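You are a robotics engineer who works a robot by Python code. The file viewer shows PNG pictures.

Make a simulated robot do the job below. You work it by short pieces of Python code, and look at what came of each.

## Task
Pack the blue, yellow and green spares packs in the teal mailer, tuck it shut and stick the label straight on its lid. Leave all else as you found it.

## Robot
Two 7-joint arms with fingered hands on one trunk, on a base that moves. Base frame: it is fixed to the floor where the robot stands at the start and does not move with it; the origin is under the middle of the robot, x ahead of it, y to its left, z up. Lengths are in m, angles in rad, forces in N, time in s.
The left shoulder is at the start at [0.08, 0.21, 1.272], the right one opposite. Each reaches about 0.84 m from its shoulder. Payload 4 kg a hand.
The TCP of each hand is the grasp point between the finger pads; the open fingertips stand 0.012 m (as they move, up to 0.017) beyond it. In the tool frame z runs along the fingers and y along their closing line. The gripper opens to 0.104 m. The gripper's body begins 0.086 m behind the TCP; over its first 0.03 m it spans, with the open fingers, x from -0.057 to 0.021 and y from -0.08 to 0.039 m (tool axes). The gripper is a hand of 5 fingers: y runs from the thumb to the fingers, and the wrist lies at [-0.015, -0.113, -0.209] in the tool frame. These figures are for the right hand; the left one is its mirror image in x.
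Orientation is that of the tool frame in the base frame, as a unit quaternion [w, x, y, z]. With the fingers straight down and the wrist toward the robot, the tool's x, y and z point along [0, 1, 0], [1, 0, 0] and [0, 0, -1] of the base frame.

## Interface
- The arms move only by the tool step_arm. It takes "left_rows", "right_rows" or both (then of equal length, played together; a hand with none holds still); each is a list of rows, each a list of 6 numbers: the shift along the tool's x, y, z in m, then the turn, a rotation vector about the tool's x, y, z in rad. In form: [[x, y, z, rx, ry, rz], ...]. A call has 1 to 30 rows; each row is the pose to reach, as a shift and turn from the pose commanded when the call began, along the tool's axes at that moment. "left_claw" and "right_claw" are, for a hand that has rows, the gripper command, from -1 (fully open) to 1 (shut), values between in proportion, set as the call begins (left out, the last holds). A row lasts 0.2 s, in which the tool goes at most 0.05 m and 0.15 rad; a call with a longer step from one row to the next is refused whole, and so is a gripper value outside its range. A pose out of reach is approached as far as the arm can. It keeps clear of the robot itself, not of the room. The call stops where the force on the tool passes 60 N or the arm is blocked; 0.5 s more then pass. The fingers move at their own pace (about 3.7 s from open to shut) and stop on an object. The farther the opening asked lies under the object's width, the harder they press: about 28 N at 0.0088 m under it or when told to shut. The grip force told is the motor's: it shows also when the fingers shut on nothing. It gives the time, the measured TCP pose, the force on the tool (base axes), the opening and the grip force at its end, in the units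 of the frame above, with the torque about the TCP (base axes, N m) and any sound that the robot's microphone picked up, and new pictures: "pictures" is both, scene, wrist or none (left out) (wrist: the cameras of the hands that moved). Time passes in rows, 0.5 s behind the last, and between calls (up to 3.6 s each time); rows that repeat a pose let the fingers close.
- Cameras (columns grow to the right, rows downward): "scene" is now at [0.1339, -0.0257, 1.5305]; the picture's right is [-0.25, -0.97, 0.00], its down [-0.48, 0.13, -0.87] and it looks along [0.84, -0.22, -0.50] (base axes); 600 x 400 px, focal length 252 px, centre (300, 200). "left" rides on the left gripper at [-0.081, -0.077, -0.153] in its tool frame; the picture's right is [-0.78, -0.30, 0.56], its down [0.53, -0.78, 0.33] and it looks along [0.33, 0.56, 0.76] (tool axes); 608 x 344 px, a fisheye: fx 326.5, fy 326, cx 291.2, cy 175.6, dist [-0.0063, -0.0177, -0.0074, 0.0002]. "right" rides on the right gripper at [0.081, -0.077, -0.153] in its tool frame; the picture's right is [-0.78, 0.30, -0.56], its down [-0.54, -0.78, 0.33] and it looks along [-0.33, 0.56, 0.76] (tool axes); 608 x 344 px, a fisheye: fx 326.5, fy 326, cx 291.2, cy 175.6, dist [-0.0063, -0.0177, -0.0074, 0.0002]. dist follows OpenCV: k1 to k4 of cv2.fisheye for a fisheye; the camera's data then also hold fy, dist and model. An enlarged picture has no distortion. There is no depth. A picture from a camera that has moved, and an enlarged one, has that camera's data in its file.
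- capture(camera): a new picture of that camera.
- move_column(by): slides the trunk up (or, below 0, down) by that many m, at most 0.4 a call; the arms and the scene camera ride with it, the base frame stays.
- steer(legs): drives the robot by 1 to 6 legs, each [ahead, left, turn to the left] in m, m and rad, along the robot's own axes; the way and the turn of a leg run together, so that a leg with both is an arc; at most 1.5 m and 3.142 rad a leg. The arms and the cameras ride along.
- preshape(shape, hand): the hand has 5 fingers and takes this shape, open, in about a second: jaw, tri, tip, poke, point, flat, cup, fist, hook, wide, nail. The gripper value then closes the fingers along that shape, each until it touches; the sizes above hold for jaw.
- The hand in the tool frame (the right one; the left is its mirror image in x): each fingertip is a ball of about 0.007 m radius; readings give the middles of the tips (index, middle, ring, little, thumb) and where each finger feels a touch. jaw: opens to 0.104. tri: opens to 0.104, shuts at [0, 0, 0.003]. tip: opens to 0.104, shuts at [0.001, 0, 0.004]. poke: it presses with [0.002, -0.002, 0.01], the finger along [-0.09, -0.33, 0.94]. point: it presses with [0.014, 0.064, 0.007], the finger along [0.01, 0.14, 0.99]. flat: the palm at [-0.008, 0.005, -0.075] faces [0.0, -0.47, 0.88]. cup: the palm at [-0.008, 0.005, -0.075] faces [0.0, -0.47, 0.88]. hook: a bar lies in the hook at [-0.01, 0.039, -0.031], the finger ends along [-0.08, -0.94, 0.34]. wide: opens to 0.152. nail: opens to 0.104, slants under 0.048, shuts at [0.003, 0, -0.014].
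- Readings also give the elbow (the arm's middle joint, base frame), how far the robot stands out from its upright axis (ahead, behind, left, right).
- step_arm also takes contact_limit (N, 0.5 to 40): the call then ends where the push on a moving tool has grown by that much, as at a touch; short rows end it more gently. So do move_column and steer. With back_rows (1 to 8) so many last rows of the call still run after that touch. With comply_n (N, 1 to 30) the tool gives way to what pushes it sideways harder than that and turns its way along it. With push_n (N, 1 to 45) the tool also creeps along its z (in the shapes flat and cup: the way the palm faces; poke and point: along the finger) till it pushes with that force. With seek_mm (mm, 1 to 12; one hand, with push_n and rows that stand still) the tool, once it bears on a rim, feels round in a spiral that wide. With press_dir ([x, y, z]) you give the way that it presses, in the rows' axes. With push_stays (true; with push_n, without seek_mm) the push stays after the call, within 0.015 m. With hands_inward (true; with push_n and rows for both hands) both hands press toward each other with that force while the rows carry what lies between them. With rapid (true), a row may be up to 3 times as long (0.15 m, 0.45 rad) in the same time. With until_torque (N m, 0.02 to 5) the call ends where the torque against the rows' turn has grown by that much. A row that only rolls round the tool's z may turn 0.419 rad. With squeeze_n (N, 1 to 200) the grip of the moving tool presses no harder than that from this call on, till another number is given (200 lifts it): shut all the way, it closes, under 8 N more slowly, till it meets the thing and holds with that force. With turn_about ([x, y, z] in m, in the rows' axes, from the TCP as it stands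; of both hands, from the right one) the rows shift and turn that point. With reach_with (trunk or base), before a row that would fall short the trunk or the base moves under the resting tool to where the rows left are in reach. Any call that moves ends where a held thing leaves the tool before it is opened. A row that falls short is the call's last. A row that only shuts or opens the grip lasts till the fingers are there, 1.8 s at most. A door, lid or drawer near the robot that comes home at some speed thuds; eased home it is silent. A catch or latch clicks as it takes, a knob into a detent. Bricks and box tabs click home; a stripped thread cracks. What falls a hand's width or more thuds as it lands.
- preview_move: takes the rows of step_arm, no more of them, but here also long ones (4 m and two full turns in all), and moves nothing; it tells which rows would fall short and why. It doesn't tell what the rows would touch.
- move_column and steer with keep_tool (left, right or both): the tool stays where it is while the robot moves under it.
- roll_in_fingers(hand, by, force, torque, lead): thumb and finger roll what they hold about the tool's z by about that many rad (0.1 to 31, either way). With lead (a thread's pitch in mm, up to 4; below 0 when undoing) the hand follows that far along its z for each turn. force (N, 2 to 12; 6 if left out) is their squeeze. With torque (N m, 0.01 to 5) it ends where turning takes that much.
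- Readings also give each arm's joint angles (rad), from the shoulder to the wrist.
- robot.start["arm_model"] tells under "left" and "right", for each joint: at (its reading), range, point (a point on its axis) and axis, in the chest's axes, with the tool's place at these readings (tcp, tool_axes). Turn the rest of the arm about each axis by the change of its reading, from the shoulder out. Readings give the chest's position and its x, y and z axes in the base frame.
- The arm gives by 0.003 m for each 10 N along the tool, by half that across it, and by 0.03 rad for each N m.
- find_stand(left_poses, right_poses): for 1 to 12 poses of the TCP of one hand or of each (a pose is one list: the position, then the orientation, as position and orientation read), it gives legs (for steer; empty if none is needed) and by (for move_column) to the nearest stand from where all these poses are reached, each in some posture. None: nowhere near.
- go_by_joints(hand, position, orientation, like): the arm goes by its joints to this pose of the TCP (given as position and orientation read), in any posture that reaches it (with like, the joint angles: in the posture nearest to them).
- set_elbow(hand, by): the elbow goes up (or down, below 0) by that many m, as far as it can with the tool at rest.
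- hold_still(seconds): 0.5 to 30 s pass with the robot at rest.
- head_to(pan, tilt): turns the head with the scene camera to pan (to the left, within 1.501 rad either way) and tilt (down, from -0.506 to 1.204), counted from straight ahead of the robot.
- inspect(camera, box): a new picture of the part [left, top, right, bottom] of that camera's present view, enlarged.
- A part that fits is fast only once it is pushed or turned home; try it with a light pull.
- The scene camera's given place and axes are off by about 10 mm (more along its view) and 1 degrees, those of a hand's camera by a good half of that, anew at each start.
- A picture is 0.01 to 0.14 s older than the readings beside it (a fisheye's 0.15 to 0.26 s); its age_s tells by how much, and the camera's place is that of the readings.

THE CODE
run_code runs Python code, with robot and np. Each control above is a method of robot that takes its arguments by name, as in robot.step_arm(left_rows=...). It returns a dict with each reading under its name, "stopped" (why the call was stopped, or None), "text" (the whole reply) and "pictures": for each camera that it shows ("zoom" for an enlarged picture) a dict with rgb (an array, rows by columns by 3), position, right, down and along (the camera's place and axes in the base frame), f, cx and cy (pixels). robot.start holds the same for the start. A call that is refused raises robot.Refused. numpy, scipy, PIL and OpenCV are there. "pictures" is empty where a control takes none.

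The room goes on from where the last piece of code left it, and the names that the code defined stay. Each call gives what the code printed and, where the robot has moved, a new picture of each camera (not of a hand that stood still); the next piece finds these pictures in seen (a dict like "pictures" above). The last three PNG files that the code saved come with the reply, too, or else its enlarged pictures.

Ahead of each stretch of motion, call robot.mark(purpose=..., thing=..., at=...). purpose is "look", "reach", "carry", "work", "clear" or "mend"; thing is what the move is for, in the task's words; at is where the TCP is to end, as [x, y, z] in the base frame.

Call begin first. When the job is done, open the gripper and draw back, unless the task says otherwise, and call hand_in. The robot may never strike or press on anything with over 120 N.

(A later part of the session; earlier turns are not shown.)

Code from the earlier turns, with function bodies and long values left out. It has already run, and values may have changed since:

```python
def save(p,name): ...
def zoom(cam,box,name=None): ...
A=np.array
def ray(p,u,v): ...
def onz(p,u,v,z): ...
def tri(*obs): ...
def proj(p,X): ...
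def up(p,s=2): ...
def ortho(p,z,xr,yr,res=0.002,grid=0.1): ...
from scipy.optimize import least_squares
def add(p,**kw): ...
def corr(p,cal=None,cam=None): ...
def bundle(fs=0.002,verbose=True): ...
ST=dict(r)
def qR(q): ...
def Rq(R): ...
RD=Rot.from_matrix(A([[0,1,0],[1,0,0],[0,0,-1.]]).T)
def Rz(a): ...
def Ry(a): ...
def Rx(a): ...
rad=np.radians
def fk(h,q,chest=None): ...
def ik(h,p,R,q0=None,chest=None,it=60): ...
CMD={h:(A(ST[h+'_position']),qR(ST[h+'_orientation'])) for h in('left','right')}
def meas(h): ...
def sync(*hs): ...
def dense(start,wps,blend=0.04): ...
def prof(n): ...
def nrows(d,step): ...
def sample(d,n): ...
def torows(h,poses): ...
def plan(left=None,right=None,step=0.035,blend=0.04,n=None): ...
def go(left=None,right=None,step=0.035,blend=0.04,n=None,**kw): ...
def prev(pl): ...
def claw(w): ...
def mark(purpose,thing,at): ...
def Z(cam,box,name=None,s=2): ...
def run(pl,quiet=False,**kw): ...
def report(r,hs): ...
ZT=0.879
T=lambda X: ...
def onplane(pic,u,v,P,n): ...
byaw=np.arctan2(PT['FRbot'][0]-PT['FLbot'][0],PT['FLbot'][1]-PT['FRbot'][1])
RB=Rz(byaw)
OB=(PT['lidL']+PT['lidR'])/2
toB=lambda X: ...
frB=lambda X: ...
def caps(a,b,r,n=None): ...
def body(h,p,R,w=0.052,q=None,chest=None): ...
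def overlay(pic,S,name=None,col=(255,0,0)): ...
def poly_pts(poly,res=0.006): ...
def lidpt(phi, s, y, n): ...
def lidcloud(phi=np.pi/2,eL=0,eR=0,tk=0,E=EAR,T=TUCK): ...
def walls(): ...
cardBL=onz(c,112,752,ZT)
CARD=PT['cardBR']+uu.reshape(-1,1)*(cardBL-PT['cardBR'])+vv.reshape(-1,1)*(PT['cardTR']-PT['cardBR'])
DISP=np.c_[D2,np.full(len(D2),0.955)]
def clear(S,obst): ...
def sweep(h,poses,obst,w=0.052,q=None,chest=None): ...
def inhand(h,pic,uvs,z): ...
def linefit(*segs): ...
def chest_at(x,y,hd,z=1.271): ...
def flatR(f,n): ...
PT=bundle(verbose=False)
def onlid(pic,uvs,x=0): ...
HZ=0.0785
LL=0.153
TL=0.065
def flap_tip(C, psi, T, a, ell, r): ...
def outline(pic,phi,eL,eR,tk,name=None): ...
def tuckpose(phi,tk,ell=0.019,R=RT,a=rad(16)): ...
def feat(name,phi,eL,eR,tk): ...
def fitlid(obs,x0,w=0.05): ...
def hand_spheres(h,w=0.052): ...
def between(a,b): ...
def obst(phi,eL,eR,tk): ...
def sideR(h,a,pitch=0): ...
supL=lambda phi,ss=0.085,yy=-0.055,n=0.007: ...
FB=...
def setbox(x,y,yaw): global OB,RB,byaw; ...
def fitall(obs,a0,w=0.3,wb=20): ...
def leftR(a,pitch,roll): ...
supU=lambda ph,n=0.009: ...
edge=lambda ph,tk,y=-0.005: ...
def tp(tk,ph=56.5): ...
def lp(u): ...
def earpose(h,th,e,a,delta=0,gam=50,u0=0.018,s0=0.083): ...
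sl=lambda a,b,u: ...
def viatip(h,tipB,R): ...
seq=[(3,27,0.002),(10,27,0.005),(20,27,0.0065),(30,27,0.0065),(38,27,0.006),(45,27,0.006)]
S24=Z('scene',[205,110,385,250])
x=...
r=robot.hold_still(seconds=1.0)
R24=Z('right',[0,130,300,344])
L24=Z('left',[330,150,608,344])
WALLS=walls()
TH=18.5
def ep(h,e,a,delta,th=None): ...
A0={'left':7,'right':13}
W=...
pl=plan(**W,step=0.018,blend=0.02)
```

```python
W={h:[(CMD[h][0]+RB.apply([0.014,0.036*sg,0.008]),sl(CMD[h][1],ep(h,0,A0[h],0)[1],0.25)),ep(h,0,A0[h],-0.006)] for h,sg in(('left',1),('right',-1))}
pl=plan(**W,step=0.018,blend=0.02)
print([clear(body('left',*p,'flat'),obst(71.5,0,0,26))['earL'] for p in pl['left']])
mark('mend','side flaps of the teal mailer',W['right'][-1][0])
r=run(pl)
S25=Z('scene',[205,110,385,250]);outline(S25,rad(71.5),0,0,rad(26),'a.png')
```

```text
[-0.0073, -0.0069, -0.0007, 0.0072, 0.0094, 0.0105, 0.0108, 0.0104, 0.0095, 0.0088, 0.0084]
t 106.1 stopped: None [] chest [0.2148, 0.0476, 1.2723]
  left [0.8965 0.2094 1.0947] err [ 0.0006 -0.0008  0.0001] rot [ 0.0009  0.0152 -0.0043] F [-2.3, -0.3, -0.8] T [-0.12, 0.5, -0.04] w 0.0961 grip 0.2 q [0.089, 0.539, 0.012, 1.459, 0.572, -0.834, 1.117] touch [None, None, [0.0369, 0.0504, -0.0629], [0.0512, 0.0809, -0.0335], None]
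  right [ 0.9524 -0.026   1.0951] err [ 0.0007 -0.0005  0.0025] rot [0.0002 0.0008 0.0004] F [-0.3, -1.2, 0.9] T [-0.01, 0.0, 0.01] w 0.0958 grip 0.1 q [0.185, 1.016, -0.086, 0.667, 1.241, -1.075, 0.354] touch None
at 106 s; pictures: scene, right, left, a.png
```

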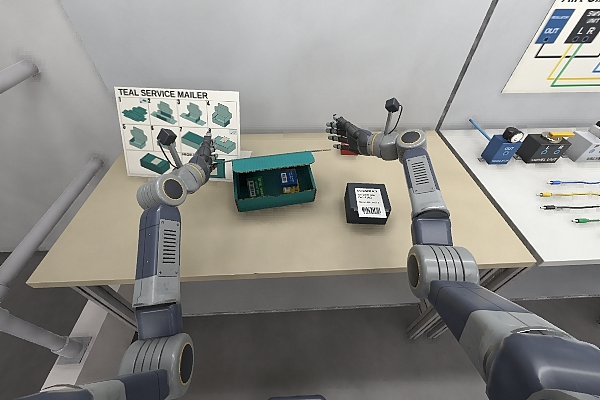

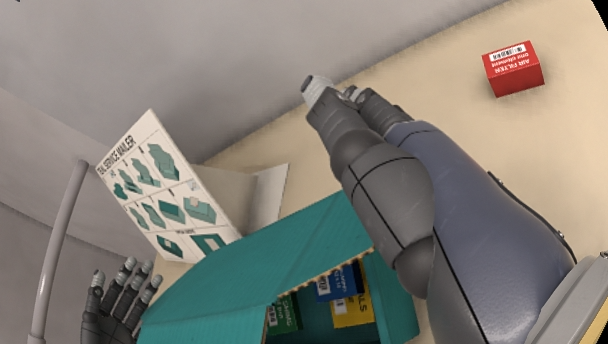

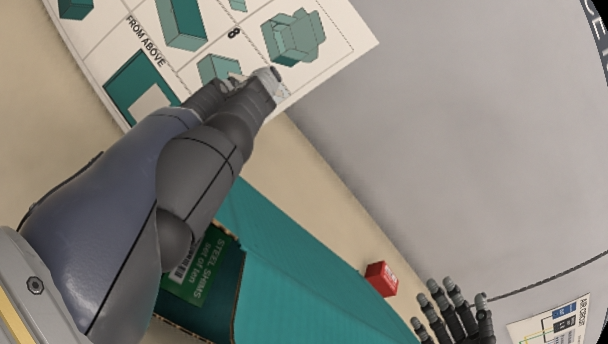

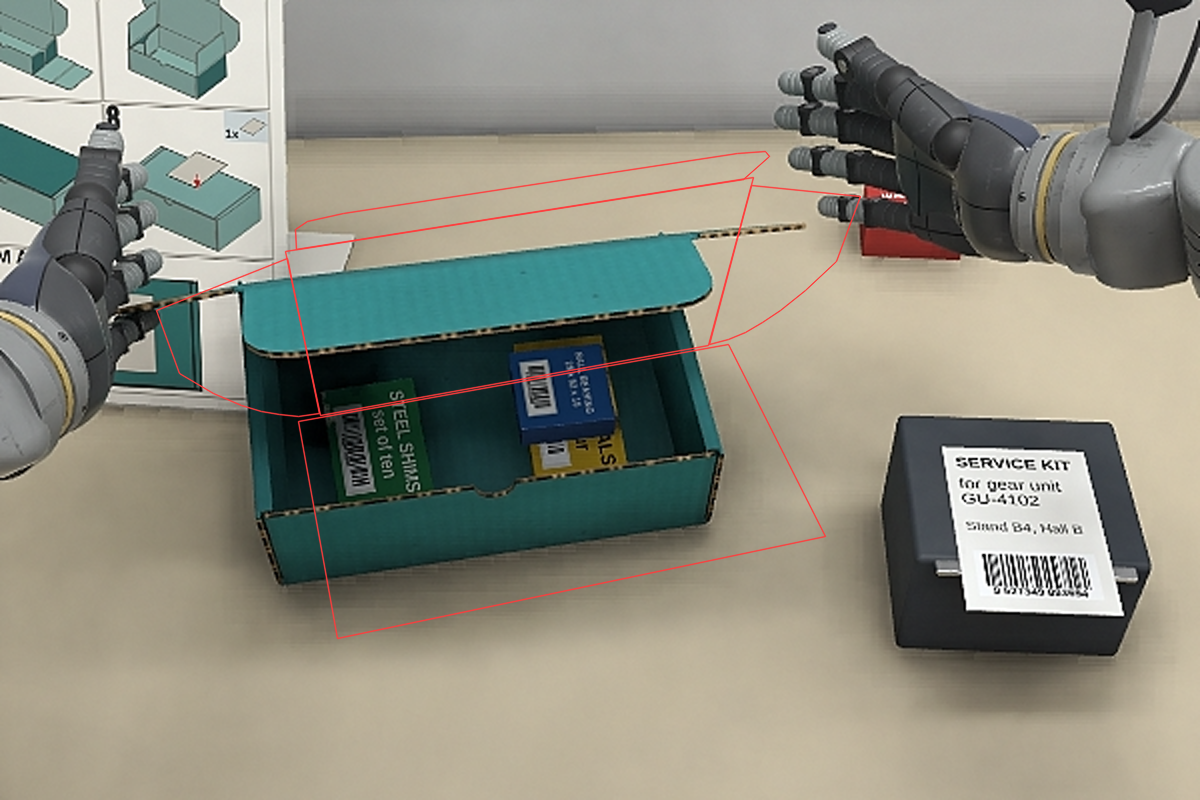

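```python
S25b=Z('scene',[100,75,340,235],'a.png')
R25=Z('right',[60,100,420,344],'b.png')
L25=Z('left',[100,150,460,344],'c.png')
print(ST['left_fingertips'])
```

```text
[[-0.0123, 0.0961, -0.0253], [0.0113, 0.1054, -0.0201], [0.0326, 0.0966, -0.0227], [0.0545, 0.0742, -0.0349], [-0.0398, 0.0565, -0.047]]
at 106 s; pictures: a.png, b.png, c.png
```

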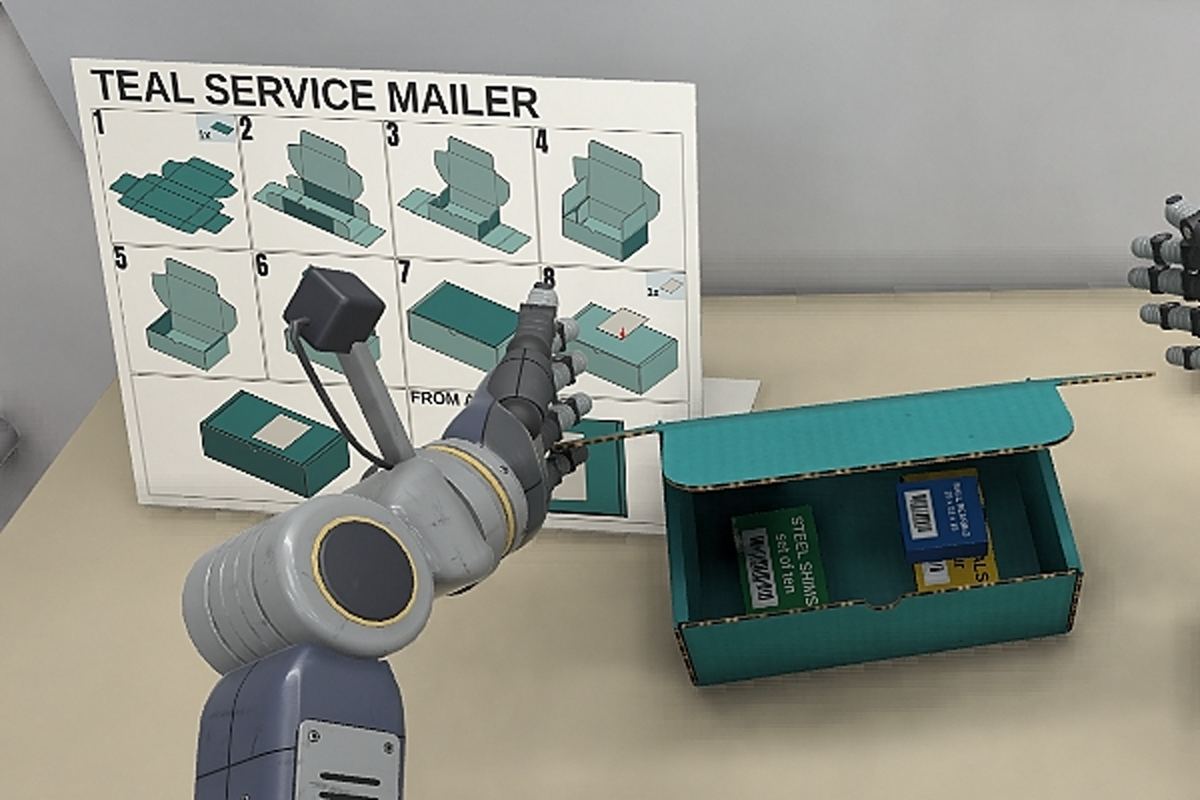

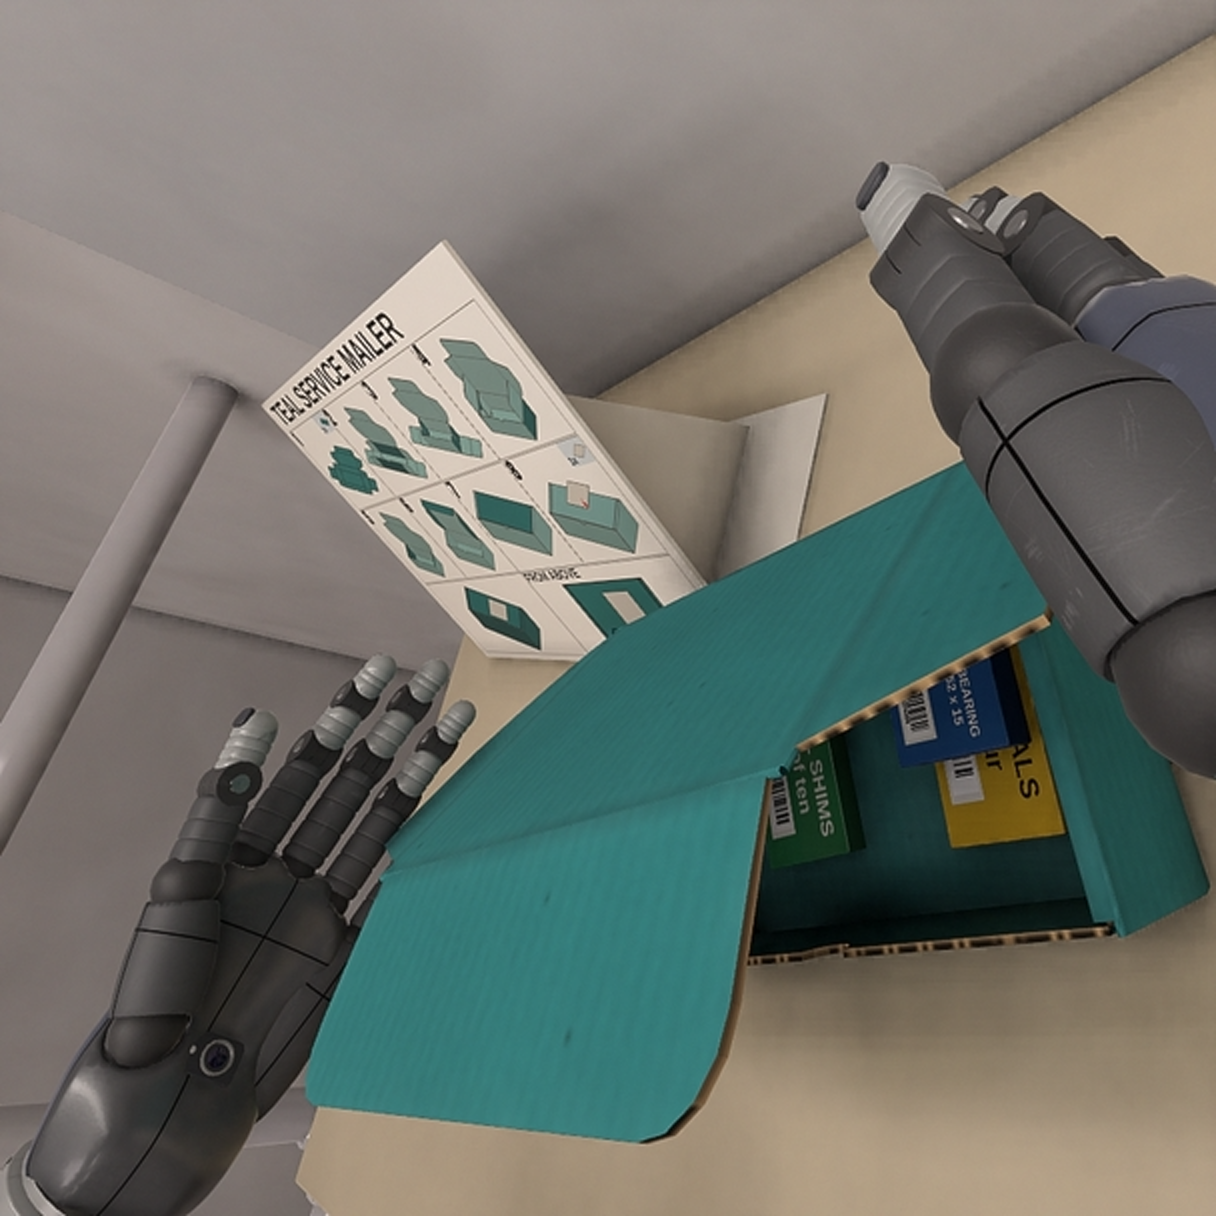

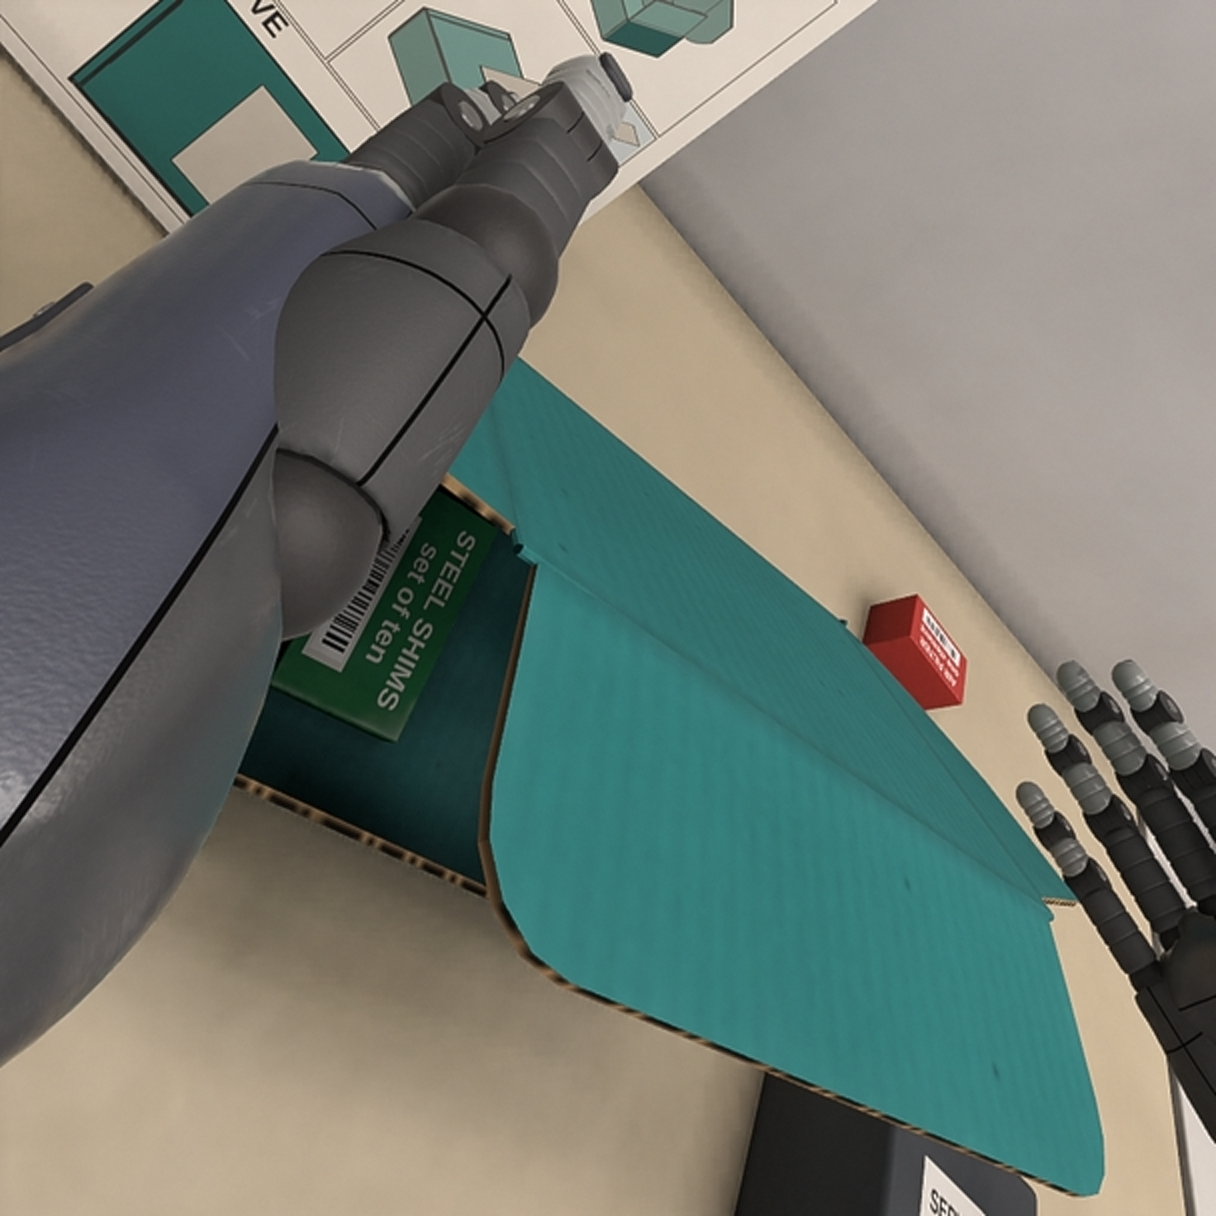

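```python
BOXPREV=(OB.copy(),byaw)
def fit6(obs,a0):
    global OB,RB
    x0=np.r_[rad(A(a0,float)),OB,0,0,byaw]
    def res(x):
        global OB,RB
        OB=x[4:7].copy();RB=Rz(x[9])*Ry(x[8])*Rx(x[7]);o=list((x-x0)[:4]*0.5)
        for pic,nm,u,v in obs:
            c=corr(pic);sc=np.linalg.norm(c['position']-frB([-0.07,0,0.12]))/c['f']/0.0005
            if nm in('edge','front'):
                P=lidpt(x[0],LL+TL*np.cos(x[3]),A([-0.05,0.05]),TL*np.sin(x[3])) if nm=='edge' else frB([[-0.1555,-0.05,0.0765],[-0.1555,0.05,0.0765]])
                a,b=proj(c,P);t=(b-a)/np.linalg.norm(b-a);o.append(sc*(t[0]*(v-a[1])-t[1]*(u-a[0])))
            else:o+=list(sc*(proj(c,frB(FB[nm]) if nm in FB else feat(nm,*x[:4]))[0]-[u,v]))
        return o
    s=least_squares(res,x0);res(s.x);print(np.degrees(s.x[:4]),s.x[4:7],'roll pitch yaw',np.degrees(s.x[7:]),s.fun[4:].round(1));return s.x
X6=fit6([(S25,'earRtip',804,227),(S25,'lidL',238,288),(S25,'lidR',698,238),(S25,'edge',480,330),(S25,'FLtop',266,515),(S25,'FRtop',714,454),(S25,'FLbot',283,585),(S25,'FRbot',709,523),(S25,'notchL',474,487),(S25,'notchR',516,481),(R25,'lidR',783,772),(R25,'earRtip',1050,621),(R25,'FRtop',1110,930),(R25,'FRbot',1208,890),(R25,'notchR',848,950),(R25,'edge',500,1127),(R25,'lidL',381,880),(L25,'lidL',517,553),(L25,'lidR',1053,918),(L25,'earRtip',1076,903),(L25,'edge',800,1088),(L25,'front',360,830)],[56,0,0,25])
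print(frB([[-0.157,0.1245,0],[-0.157,-0.1245,0],[0.003,0.1245,0],[0.003,-0.1245,0]]))
c=corr(S25b);print('card BL',onz(c,137,504,ZT),cardBL,'TR',tri((c,695,84),(corr(R25),444,241)),PT['cardTR'],'stand',onz(c,760,379,ZT),onz(corr(S24),367,281,ZT))
p,R=meas('left');print([R.inv().apply(feat(n,*X6[:4])-p) for n in('earLtip','earL2','lidL')])
outline(S25,*X6[:4],'a.png')
```

```text
[48.0132 -0.      2.1057 26.6945] [1.0407 0.1408 0.9131] roll pitch yaw [  0.0045 -13.005   10.7519] [ 1.5 -1.6 -5.8  2.7  0.2 -2.9  2.6 -1.9  0.7  1.  -1.8 -0.5 -1.4 -3.8 -1.8 -0.3  0.4 -0.5  0.5  1.9  1.6 -1.1  0.9  1.2  0.9  0.1 -2.4 -1.8  3.8 -5.7  2.9
  1.9  3.   3.2  0.8  3.6  0.2  2.7 -3.6  1.8]
[[ 0.8672  0.2346  0.8777]
 [ 0.9137 -0.01    0.8777]
 [ 1.0204  0.2637  0.9137]
 [ 1.0668  0.0191  0.9137]]
card BL [1.0479 0.6717 0.879 ] [1.0503 0.6744 0.879 ] TR (array([1.1548, 0.2325, 1.1441]), [0.0012, 0.0012]) [1.1006 0.2224 1.1444] stand [1.1999 0.2309 0.879 ] [1.1438 0.2156 0.879 ]
[array([ 0.0343,  0.0533, -0.0627]), array([ 0.0515,  0.1017, -0.038 ]), array([ 0.0217,  0.    , -0.0188])]
at 106 s; pictures: a.png
```

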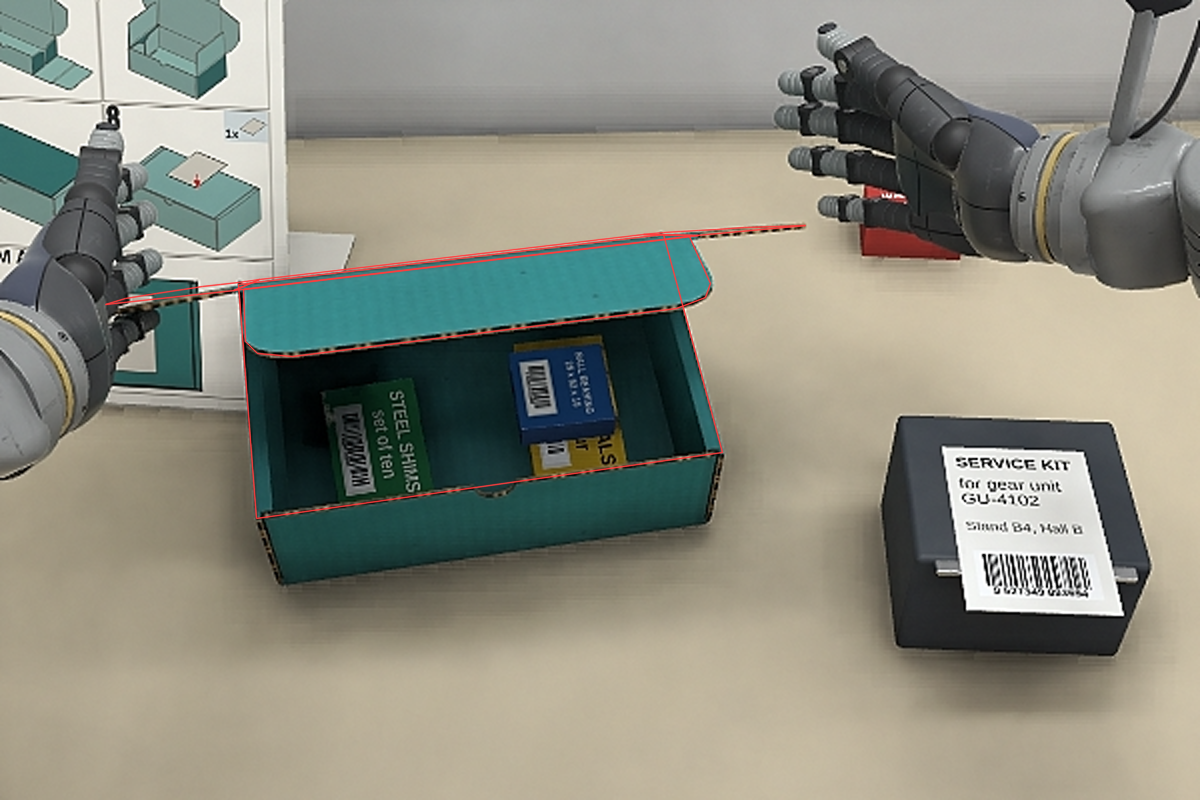

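```python
def lidframe(phi):return frB([0,0,HZ]),RB*Ry(-(np.pi/2-phi))
o0,Rf0=lidframe(X6[0]);pL,RL=CMD['left'];relp,relR=Rf0.inv().apply(pL-o0),Rf0.inv()*RL
Onow=obst(*np.degrees(X6[:4]));Onow['walls']=walls()
setbox(1.010,0.135,rad(13));WALLS=walls()
o1,Rf1=lidframe(rad(56));tl=(o1+Rf1.apply(relp),Rf1*relR)
cp=A([0.045,0.065,-0.048]);print(tl[0]+tl[1].apply(cp)-pL-RL.apply(cp))
wl=[((1-u)*(pL+RL.apply(cp))+u*(tl[0]+tl[1].apply(cp))-sl(RL,tl[1],u).apply(cp),sl(RL,tl[1],u)) for u in(0.33,0.66,1)]
RW=RB*Ry(rad(-12))*RD
wr=[(CMD['right'][0]+[-0.10,-0.05,0.0],sl(CMD['right'][1],RW,0.3)),(frB([-0.20,-0.05,0.135]),RW)]
pl=plan(left=wl,right=wr,step=0.03,blend=0.04)
sweep('right',pl['right'],Onow,'flat');sweep('right',pl['right'],obst(56,0,0,26),'flat');rr=prev(pl)
print(min(between(body('left',*a,'flat',ik('left',*a)[0]),body('right',*b,'flat',ik('right',*b)[0])) for a,b in zip(pl['left'],pl['right'])))
```

```text
[ 0.0057 -0.0015 -0.0042]
right ik err 0.0 q [ 0.1235  0.7707 -0.7326  1.4719  0.1457 -1.2694  0.4809] {'lid': (-0.0061, 14), 'earL': (0.1276, 18), 'earR': (-0.0058, 13), 'tuck': (-0.0079, 14), 'walls': (0.09, 0), 'card': (0.202, 18), 'disp': (0.0926, 2), 'table': (0.1455, 0), 'wall': (0.2884, 0)}
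right ik err 0.0 q [ 0.1235  0.7707 -0.7326  1.4719  0.1457 -1.2694  0.4809] {'lid': (0.0135, 13), 'earL': (0.133, 18), 'earR': (0.0135, 13), 'tuck': (-0.0025, 11), 'walls': (0.0994, 16), 'card': (0.202, 18), 'disp': (0.0926, 2), 'table': (0.1455, 0), 'wall': (0.2884, 0)}
every row is in reach
left fingertips at the last pose, as now bent (base frame): [[0.977, 0.29, 1.062], [0.972, 0.29, 1.037], [0.951, 0.286, 1.026], [0.918, 0.282, 1.025], [0.959, 0.287, 1.112]]
right fingertips at the last pose, as now bent (base frame): [[0.911, 0.073, 1.059], [0.927, 0.054, 1.057], [0.923, 0.03, 1.059], [0.905, 0.004, 1.066], [0.863, 0.092, 1.073]]
0.1385
at 106 s; pictures: scene
```

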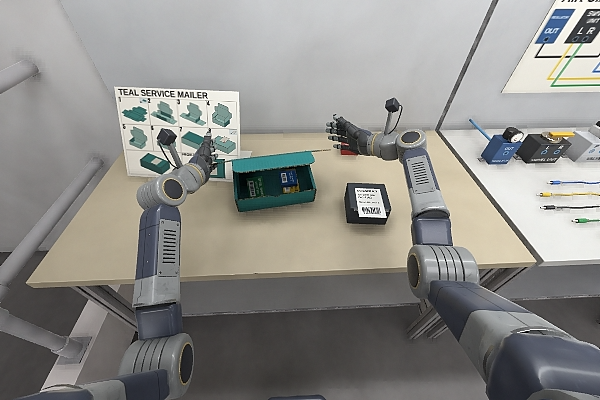

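```python
tl=(tl[0]+[-0.016,-0.003,0],tl[1])
wl=[((1-u)*(pL+RL.apply(cp))+u*(tl[0]+tl[1].apply(cp))-sl(RL,tl[1],u).apply(cp),sl(RL,tl[1],u)) for u in(0.33,0.66,1)]
wr=[(A([0.73,-0.07,1.05]),sl(CMD['right'][1],RW,0.45)),(frB([-0.275,-0.03,0.108]),RW)]
pl=plan(left=wl,right=wr,step=0.03,blend=0.05)
sweep('right',pl['right'],Onow,'flat');sweep('right',pl['right'],obst(56,0,0,26),'flat')
ok=min(min(clear(body('right',*b,'flat'),O).values()) for b in pl['right'] for O in(Onow,obst(56,0,0,26)));print(ok)
if ok>0.012:
    mark('mend','teal mailer',wr[-1][0])
    r=run(pl)
    r=robot.preshape(shape='jaw',hand='right');ST.clear();ST.update(r);report(r,['left','right'])
    S26=Z('scene',[190,100,370,240]);outline(S26,rad(56),0,0,rad(26),'a.png')
    R26=Z('right',[130,0,480,300]);outline(R26,rad(56),0,0,rad(26),'b.png')
```

```text
right ik err 0.0001 q [ 0.1099  0.4979 -0.7166  1.739  -0.0385 -1.3373  0.4729] {'lid': (0.0678, 4), 'earL': (0.1569, 18), 'earR': (0.0135, 3), 'tuck': (0.0298, 12), 'walls': (0.0769, 18), 'card': (0.2419, 18), 'disp': (0.0709, 3), 'table': (0.1426, 18), 'wall': (0.2905, 0)}
right ik err 0.0001 q [ 0.1099  0.4979 -0.7166  1.739  -0.0385 -1.3373  0.4729] {'lid': (0.0662, 3), 'earL': (0.1664, 18), 'earR': (0.0119, 2), 'tuck': (0.0659, 4), 'walls': (0.0684, 18), 'card': (0.2419, 18), 'disp': (0.0709, 3), 'table': (0.1426, 18), 'wall': (0.2905, 0)}
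0.0119
at 106 s; pictures: none, as the robot has not moved
```

```python
wr=[(CMD['right'][0]+[-0.08,-0.05,0],CMD['right'][1]),(A([0.73,-0.07,1.05]),sl(CMD['right'][1],RW,0.45)),(frB([-0.275,-0.03,0.108]),RW)]
pl=plan(left=wl,right=wr,step=0.033,blend=0.05)
ok=min(min(clear(body('right',*b,'flat'),O).values()) for b in pl['right'] for O in(Onow,obst(56,0,0,26)));print(ok)
if ok>0.018:
    mark('mend','teal mailer',wr[-1][0])
    r=run(pl)
    r=robot.preshape(shape='jaw',hand='right');ST.clear();ST.update(r);report(r,['left','right'])
    S26=Z('scene',[190,100,370,240]);outline(S26,rad(56),0,0,rad(26),'a.png')
    R26=Z('right',[130,0,480,300]);outline(R26,rad(56),0,0,rad(26),'b.png')
```

```text
0.0239
t 111.7 stopped: None [] chest [0.2141, 0.0501, 1.2717]
  left [0.9088 0.2106 1.0955] err [ 0.0011  0.0008 -0.0001] rot [ 0.0063 -0.0047  0.0008] F [0.0, 1.4, 1.2] T [0.09, 0.04, 0.04] w 0.0961 grip 0.1 q [0.061, 0.747, 0.026, 1.367, 0.386, -1.215, 1.433] touch [None, None, [0.0352, 0.0659, -0.0433], None, None]
  right [0.7496 0.0443 0.9877] err [0.0008 0.0004 0.0007] rot [ 0.0026 -0.0042 -0.0029] F [0.1, 0.4, -0.6] T [0.03, -0.01, -0.03] w 0.0958 grip 0.1 q [0.091, 0.487, -0.686, 1.752, -0.051, -1.339, 0.461] touch None
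t 112.6 stopped: None [] chest [0.2142, 0.0496, 1.2717]
  left [0.9085 0.208  1.0951] err [ 0.0008 -0.0018 -0.0005] rot [ 0.0035 -0.0025 -0.0017] F [-0.2, -0.2, 1.2] T [0.0, -0.02, -0.02] w 0.0961 grip 0.1 q [0.061, 0.747, 0.026, 1.365, 0.387, -1.215, 1.433] touch None
  right [0.7496 0.0438 0.9875] err [ 0.0008 -0.0001  0.0005] rot [ 0.0026 -0.0042 -0.0029] F [-0.6, -0.5, -1.1] T [0.0, 0.03, 0.0] w 0.0972 grip 0.0 q [0.091, 0.485, -0.686, 1.752, -0.051, -1.339, 0.459] touch None
at 113 s; pictures: scene, right, left, a.png, b.png
```

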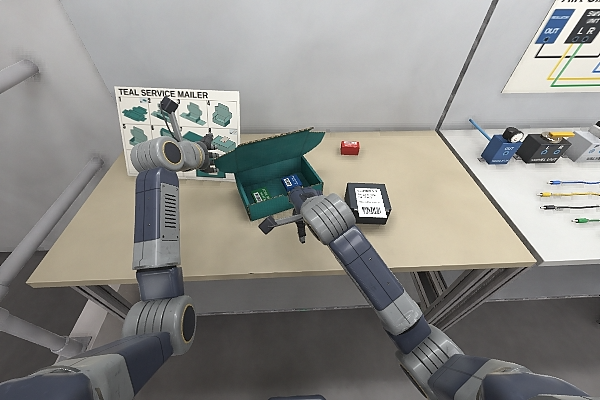

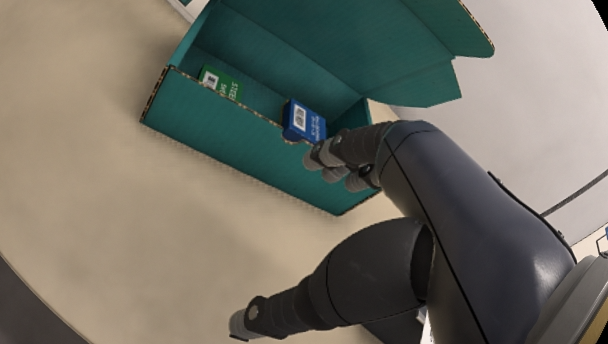

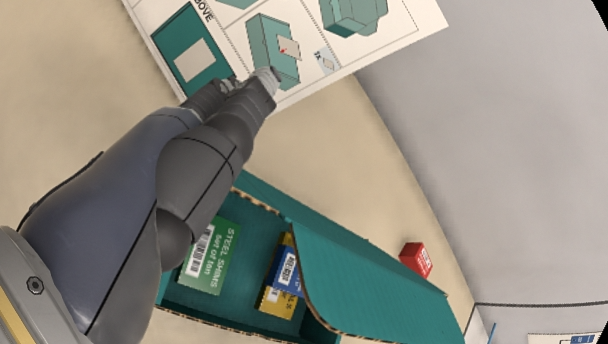

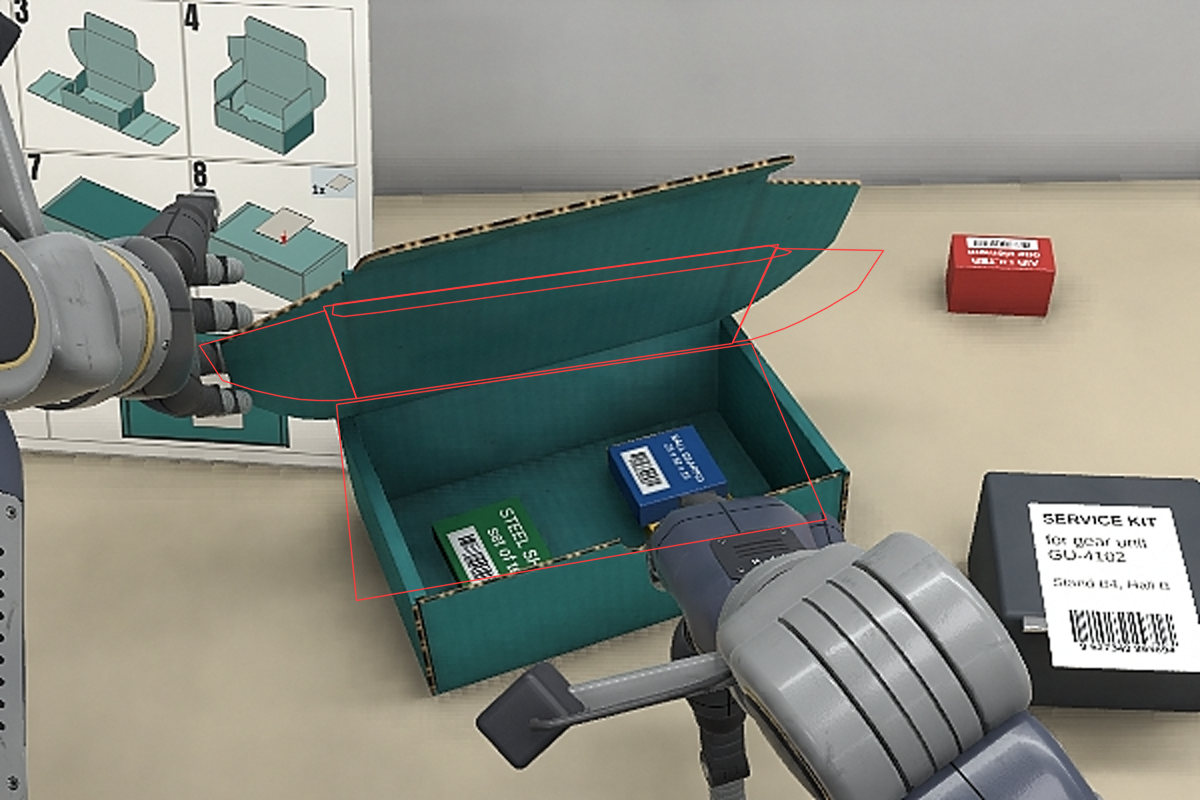

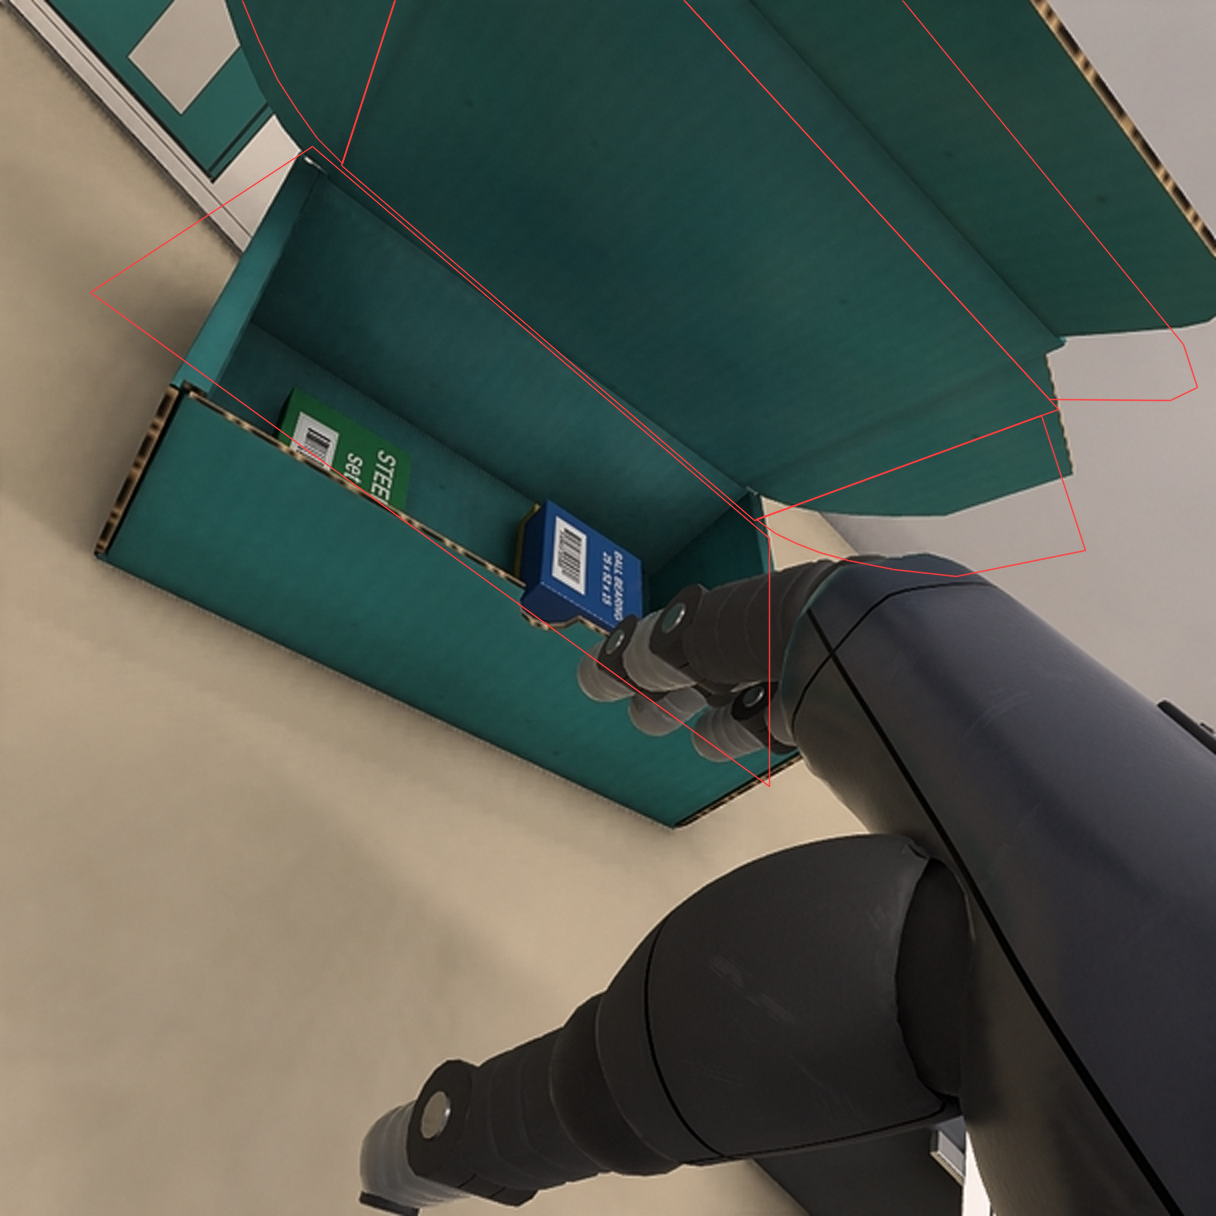

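```python
x=fitall([(S26,'earRtip',860,184),(S26,'lidL',343,272),(S26,'edge',560,208),(S26,'FLtop',420,601),(S26,'FRtop',843,472),(S26,'FLbot',436,694),(S26,'notchL',618,542),(R26,'FLtop',186,391),(R26,'FLbot',103,558),(R26,'FRbot',675,827),(R26,'lidR',1064,346),(R26,'earRtip',1070,475),(R26,'earR2',947,515),(R26,'edge',1120,115),(R26,'BLtop',302,156),(R26,'BRtop',761,496)],[66,0,0,26],wb=2)
WALLS=walls();Onow=obst(*np.degrees(x))
CARD0=CARD.copy();piv=A([1.049,0.673,0]);CARD=piv+Rz(rad(7.1)).apply(CARD0-piv);print(piv+Rz(rad(7.1)).apply(PT['cardBR']-piv),frB([0.003,0.1245,0]))
Onow['card']=CARD
RW=RB*Ry(rad(-6))*RD;gW=frB([-0.1555,-0.035,0.061])
pl=plan(right=[(gW+RB.apply([-0.008,0,0.042]),RW),(gW,RW)],step=0.025,blend=0.02)
sweep('right',pl['right'],Onow,0.045);print([toB(p) for p,_ in pl['right']])
p,R=meas('left');print([R.inv().apply(feat(n,*x)-p) for n in('earLtip','earL2')])
```

```text
phi,eL,eR,tk [63.4569 -0.      3.2778 24.6232] box [1.0197 0.1395 0.879 ] 23.33474607292928 res [ 2.4  0.8  0.4  2.9  2.8  0.4 -0.4 -1.2 -2.   0.4  0.1  3.5 -2.4  2.2 -2.9 -3.2 -1.  -0.4  0.3  3.1 -4.5  4.  -0.8 -0.1 -0.5 -2.2 -1.7 -2.3  1.1  0.2]
[1.0077 0.247  0.8807] [0.9731 0.255  0.879 ]
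right ik err 0.0 q [ 0.0194  0.8855 -0.5919  0.9623  0.384  -0.9892  0.1002] {'lid': (0.0777, 6), 'earL': (0.1534, 6), 'earR': (0.0834, 6), 'tuck': (0.0679, 6), 'walls': (0.0162, 7), 'card': (0.204, 9), 'disp': (0.1143, 1), 'table': (0.0457, 9), 'wall': (0.3926, 9)}
[array([-0.2814,  0.0172,  0.1078]), array([-0.2657,  0.0103,  0.1072]), array([-0.2448,  0.001 ,  0.1063]), array([-0.2238, -0.0083,  0.1055]), array([-0.2029, -0.0175,  0.1046]), array([-0.182 , -0.0268,  0.1038]), array([-0.1637, -0.0341,  0.0941]), array([-0.1584, -0.035 ,  0.076 ]), array([-0.1562, -0.035 ,  0.0647]), array([-0.1555, -0.035 ,  0.061 ])]
[array([ 0.0213,  0.0513, -0.0531]), array([ 0.0468,  0.0983, -0.0335])]
at 113 s; pictures: none, as the robot has not moved
```

```python
mark('mend','front wall of the teal mailer',gW)
r=run(pl,right_claw=claw(0.03),squeeze_n=12)
r=run({'right':[(gW,RW)]*2},right_claw=1,squeeze_n=12);print(ST['right_fingertips'])
R27=Z('right',[60,0,420,344]);outline(R27,*x,'b.png')
```

```text
t 115.3 stopped: None [] chest [0.2153, 0.0498, 1.2723]
  right [0.8924 0.0454 0.9412] err [ 0.0016 -0.0004  0.0012] rot [ 0.0021 -0.0018 -0.0035] F [0.3, -0.3, 0.7] T [0.02, 0.0, 0.0] w 0.0292 grip 0.1 q [0.021, 0.88, -0.592, 0.984, 0.372, -1.0, 0.112] touch None
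t 117.4 stopped: None [] chest [0.2155, 0.0497, 1.2723]
  right [0.8923 0.0459 0.9411] err [0.0015 0.0001 0.0011] rot [-0.0038 -0.003   0.0017] F [-1.6, 0.5, -0.7] T [-0.03, 0.02, 0.17] w 0.0 grip 12.4 q [0.019, 0.881, -0.592, 0.983, 0.375, -1.0, 0.106] touch [[0.0044, -0.0017, 0.0031], [-0.0108, -0.002, 0.0027], [-0.0281, -0.0016, 0.0012], [-0.0435, 0.0011, -0.0121], [0.0002, -0.0045, 0.0031]]
[[0.0052, 0.0032, 0.0043], [-0.0101, 0.0047, 0.0025], [-0.028, 0.0029, 0.0015], [-0.0429, 0.0048, -0.0126], [-0.0002, -0.0103, 0.0032]]
at 118 s; pictures: scene, right, b.png
```

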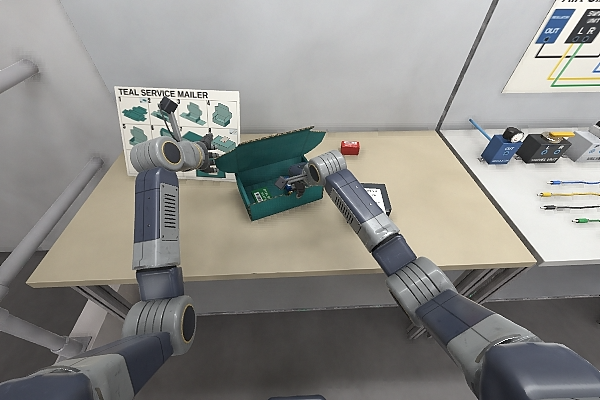

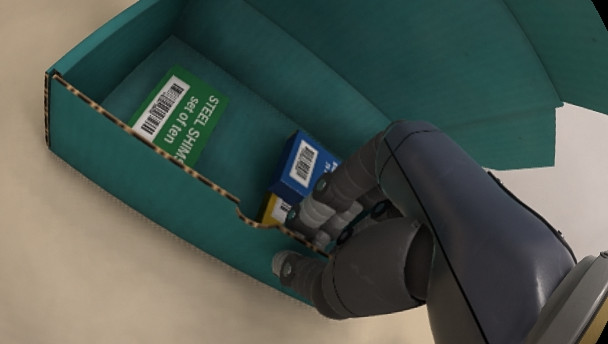

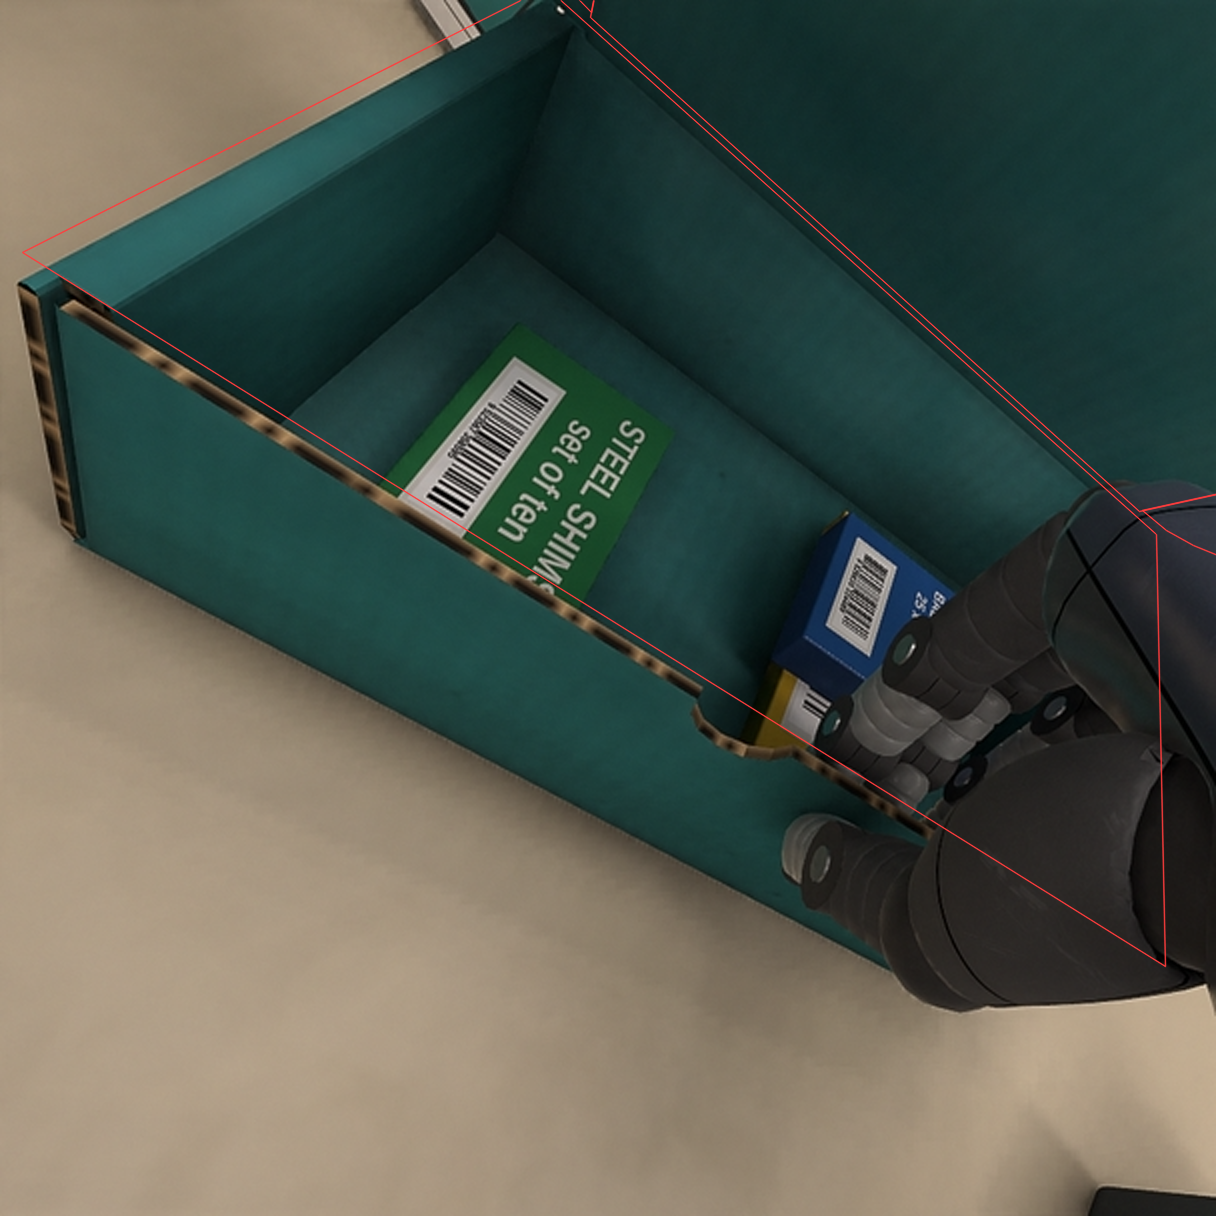

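```python
pr,Rr_=CMD['right'];gB=toB(pr)+[0.002,0,0];gR=RB.inv()*Rr_
pL,RL=CMD['left'];out=RB.apply([0.004,0.035,0.003])
setbox(0.908,0.085,rad(3));WALLS=walls()
mark('mend','left side flap of the teal mailer',pL+out)
r=go(left=[(pL+out,RL)],step=0.015)
TH=25
tgt=(frB(gB),RB*gR)
mark('mend','teal mailer',tgt[0])
r=go(right=[tgt],left=[(pL+out+[-0.03,0.008,0],RL)],step=0.016)
S28=Z('scene',[200,110,380,250]);outline(S28,*x,'a.png')
R28=Z('right',[30,0,608,344]);outline(R28,*x,'b.png')
```

```text
t 119.0 stopped: None [] chest [0.2155, 0.0498, 1.2724]
  left [0.8984 0.2433 1.0974] err [ 0.0009 -0.0002 -0.0012] rot [-0.0025 -0.0025  0.0004] F [-0.6, -0.7, 1.1] T [0.02, 0.01, -0.01] w 0.0961 grip 0.1 q [0.141, 0.737, 0.031, 1.393, 0.452, -1.262, 1.377] touch None
t 121.6 stopped: None [] chest [0.2148, 0.0497, 1.2722]
  left [0.8678 0.2517 1.0986] err [ 0.0003  0.0002 -0.    ] rot [-0.0025 -0.0025  0.0004] F [0.2, -0.9, 0.0] T [-0.01, 0.01, -0.02] w 0.0961 grip 0.0 q [0.164, 0.667, 0.044, 1.517, 0.466, -1.325, 1.374] touch None
  right [0.7587 0.0444 0.942 ] err [0.0022 0.0024 0.002 ] rot [ 0.0018 -0.0043 -0.0027] F [2.6, -1.2, 1.5] T [0.03, -0.02, -0.02] w 0.0 grip 12.1 q [0.012, 0.515, -0.674, 1.583, -0.133, -1.379, 0.66] touch [[0.0075, 0.0002, 0.0035], [-0.0099, -0.0025, 0.0015], [-0.0272, -0.0041, -0.0001], None, [0.0001, -0.0039, 0.0025]]
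at 122 s; pictures: scene, right, left, a.png, b.png
```

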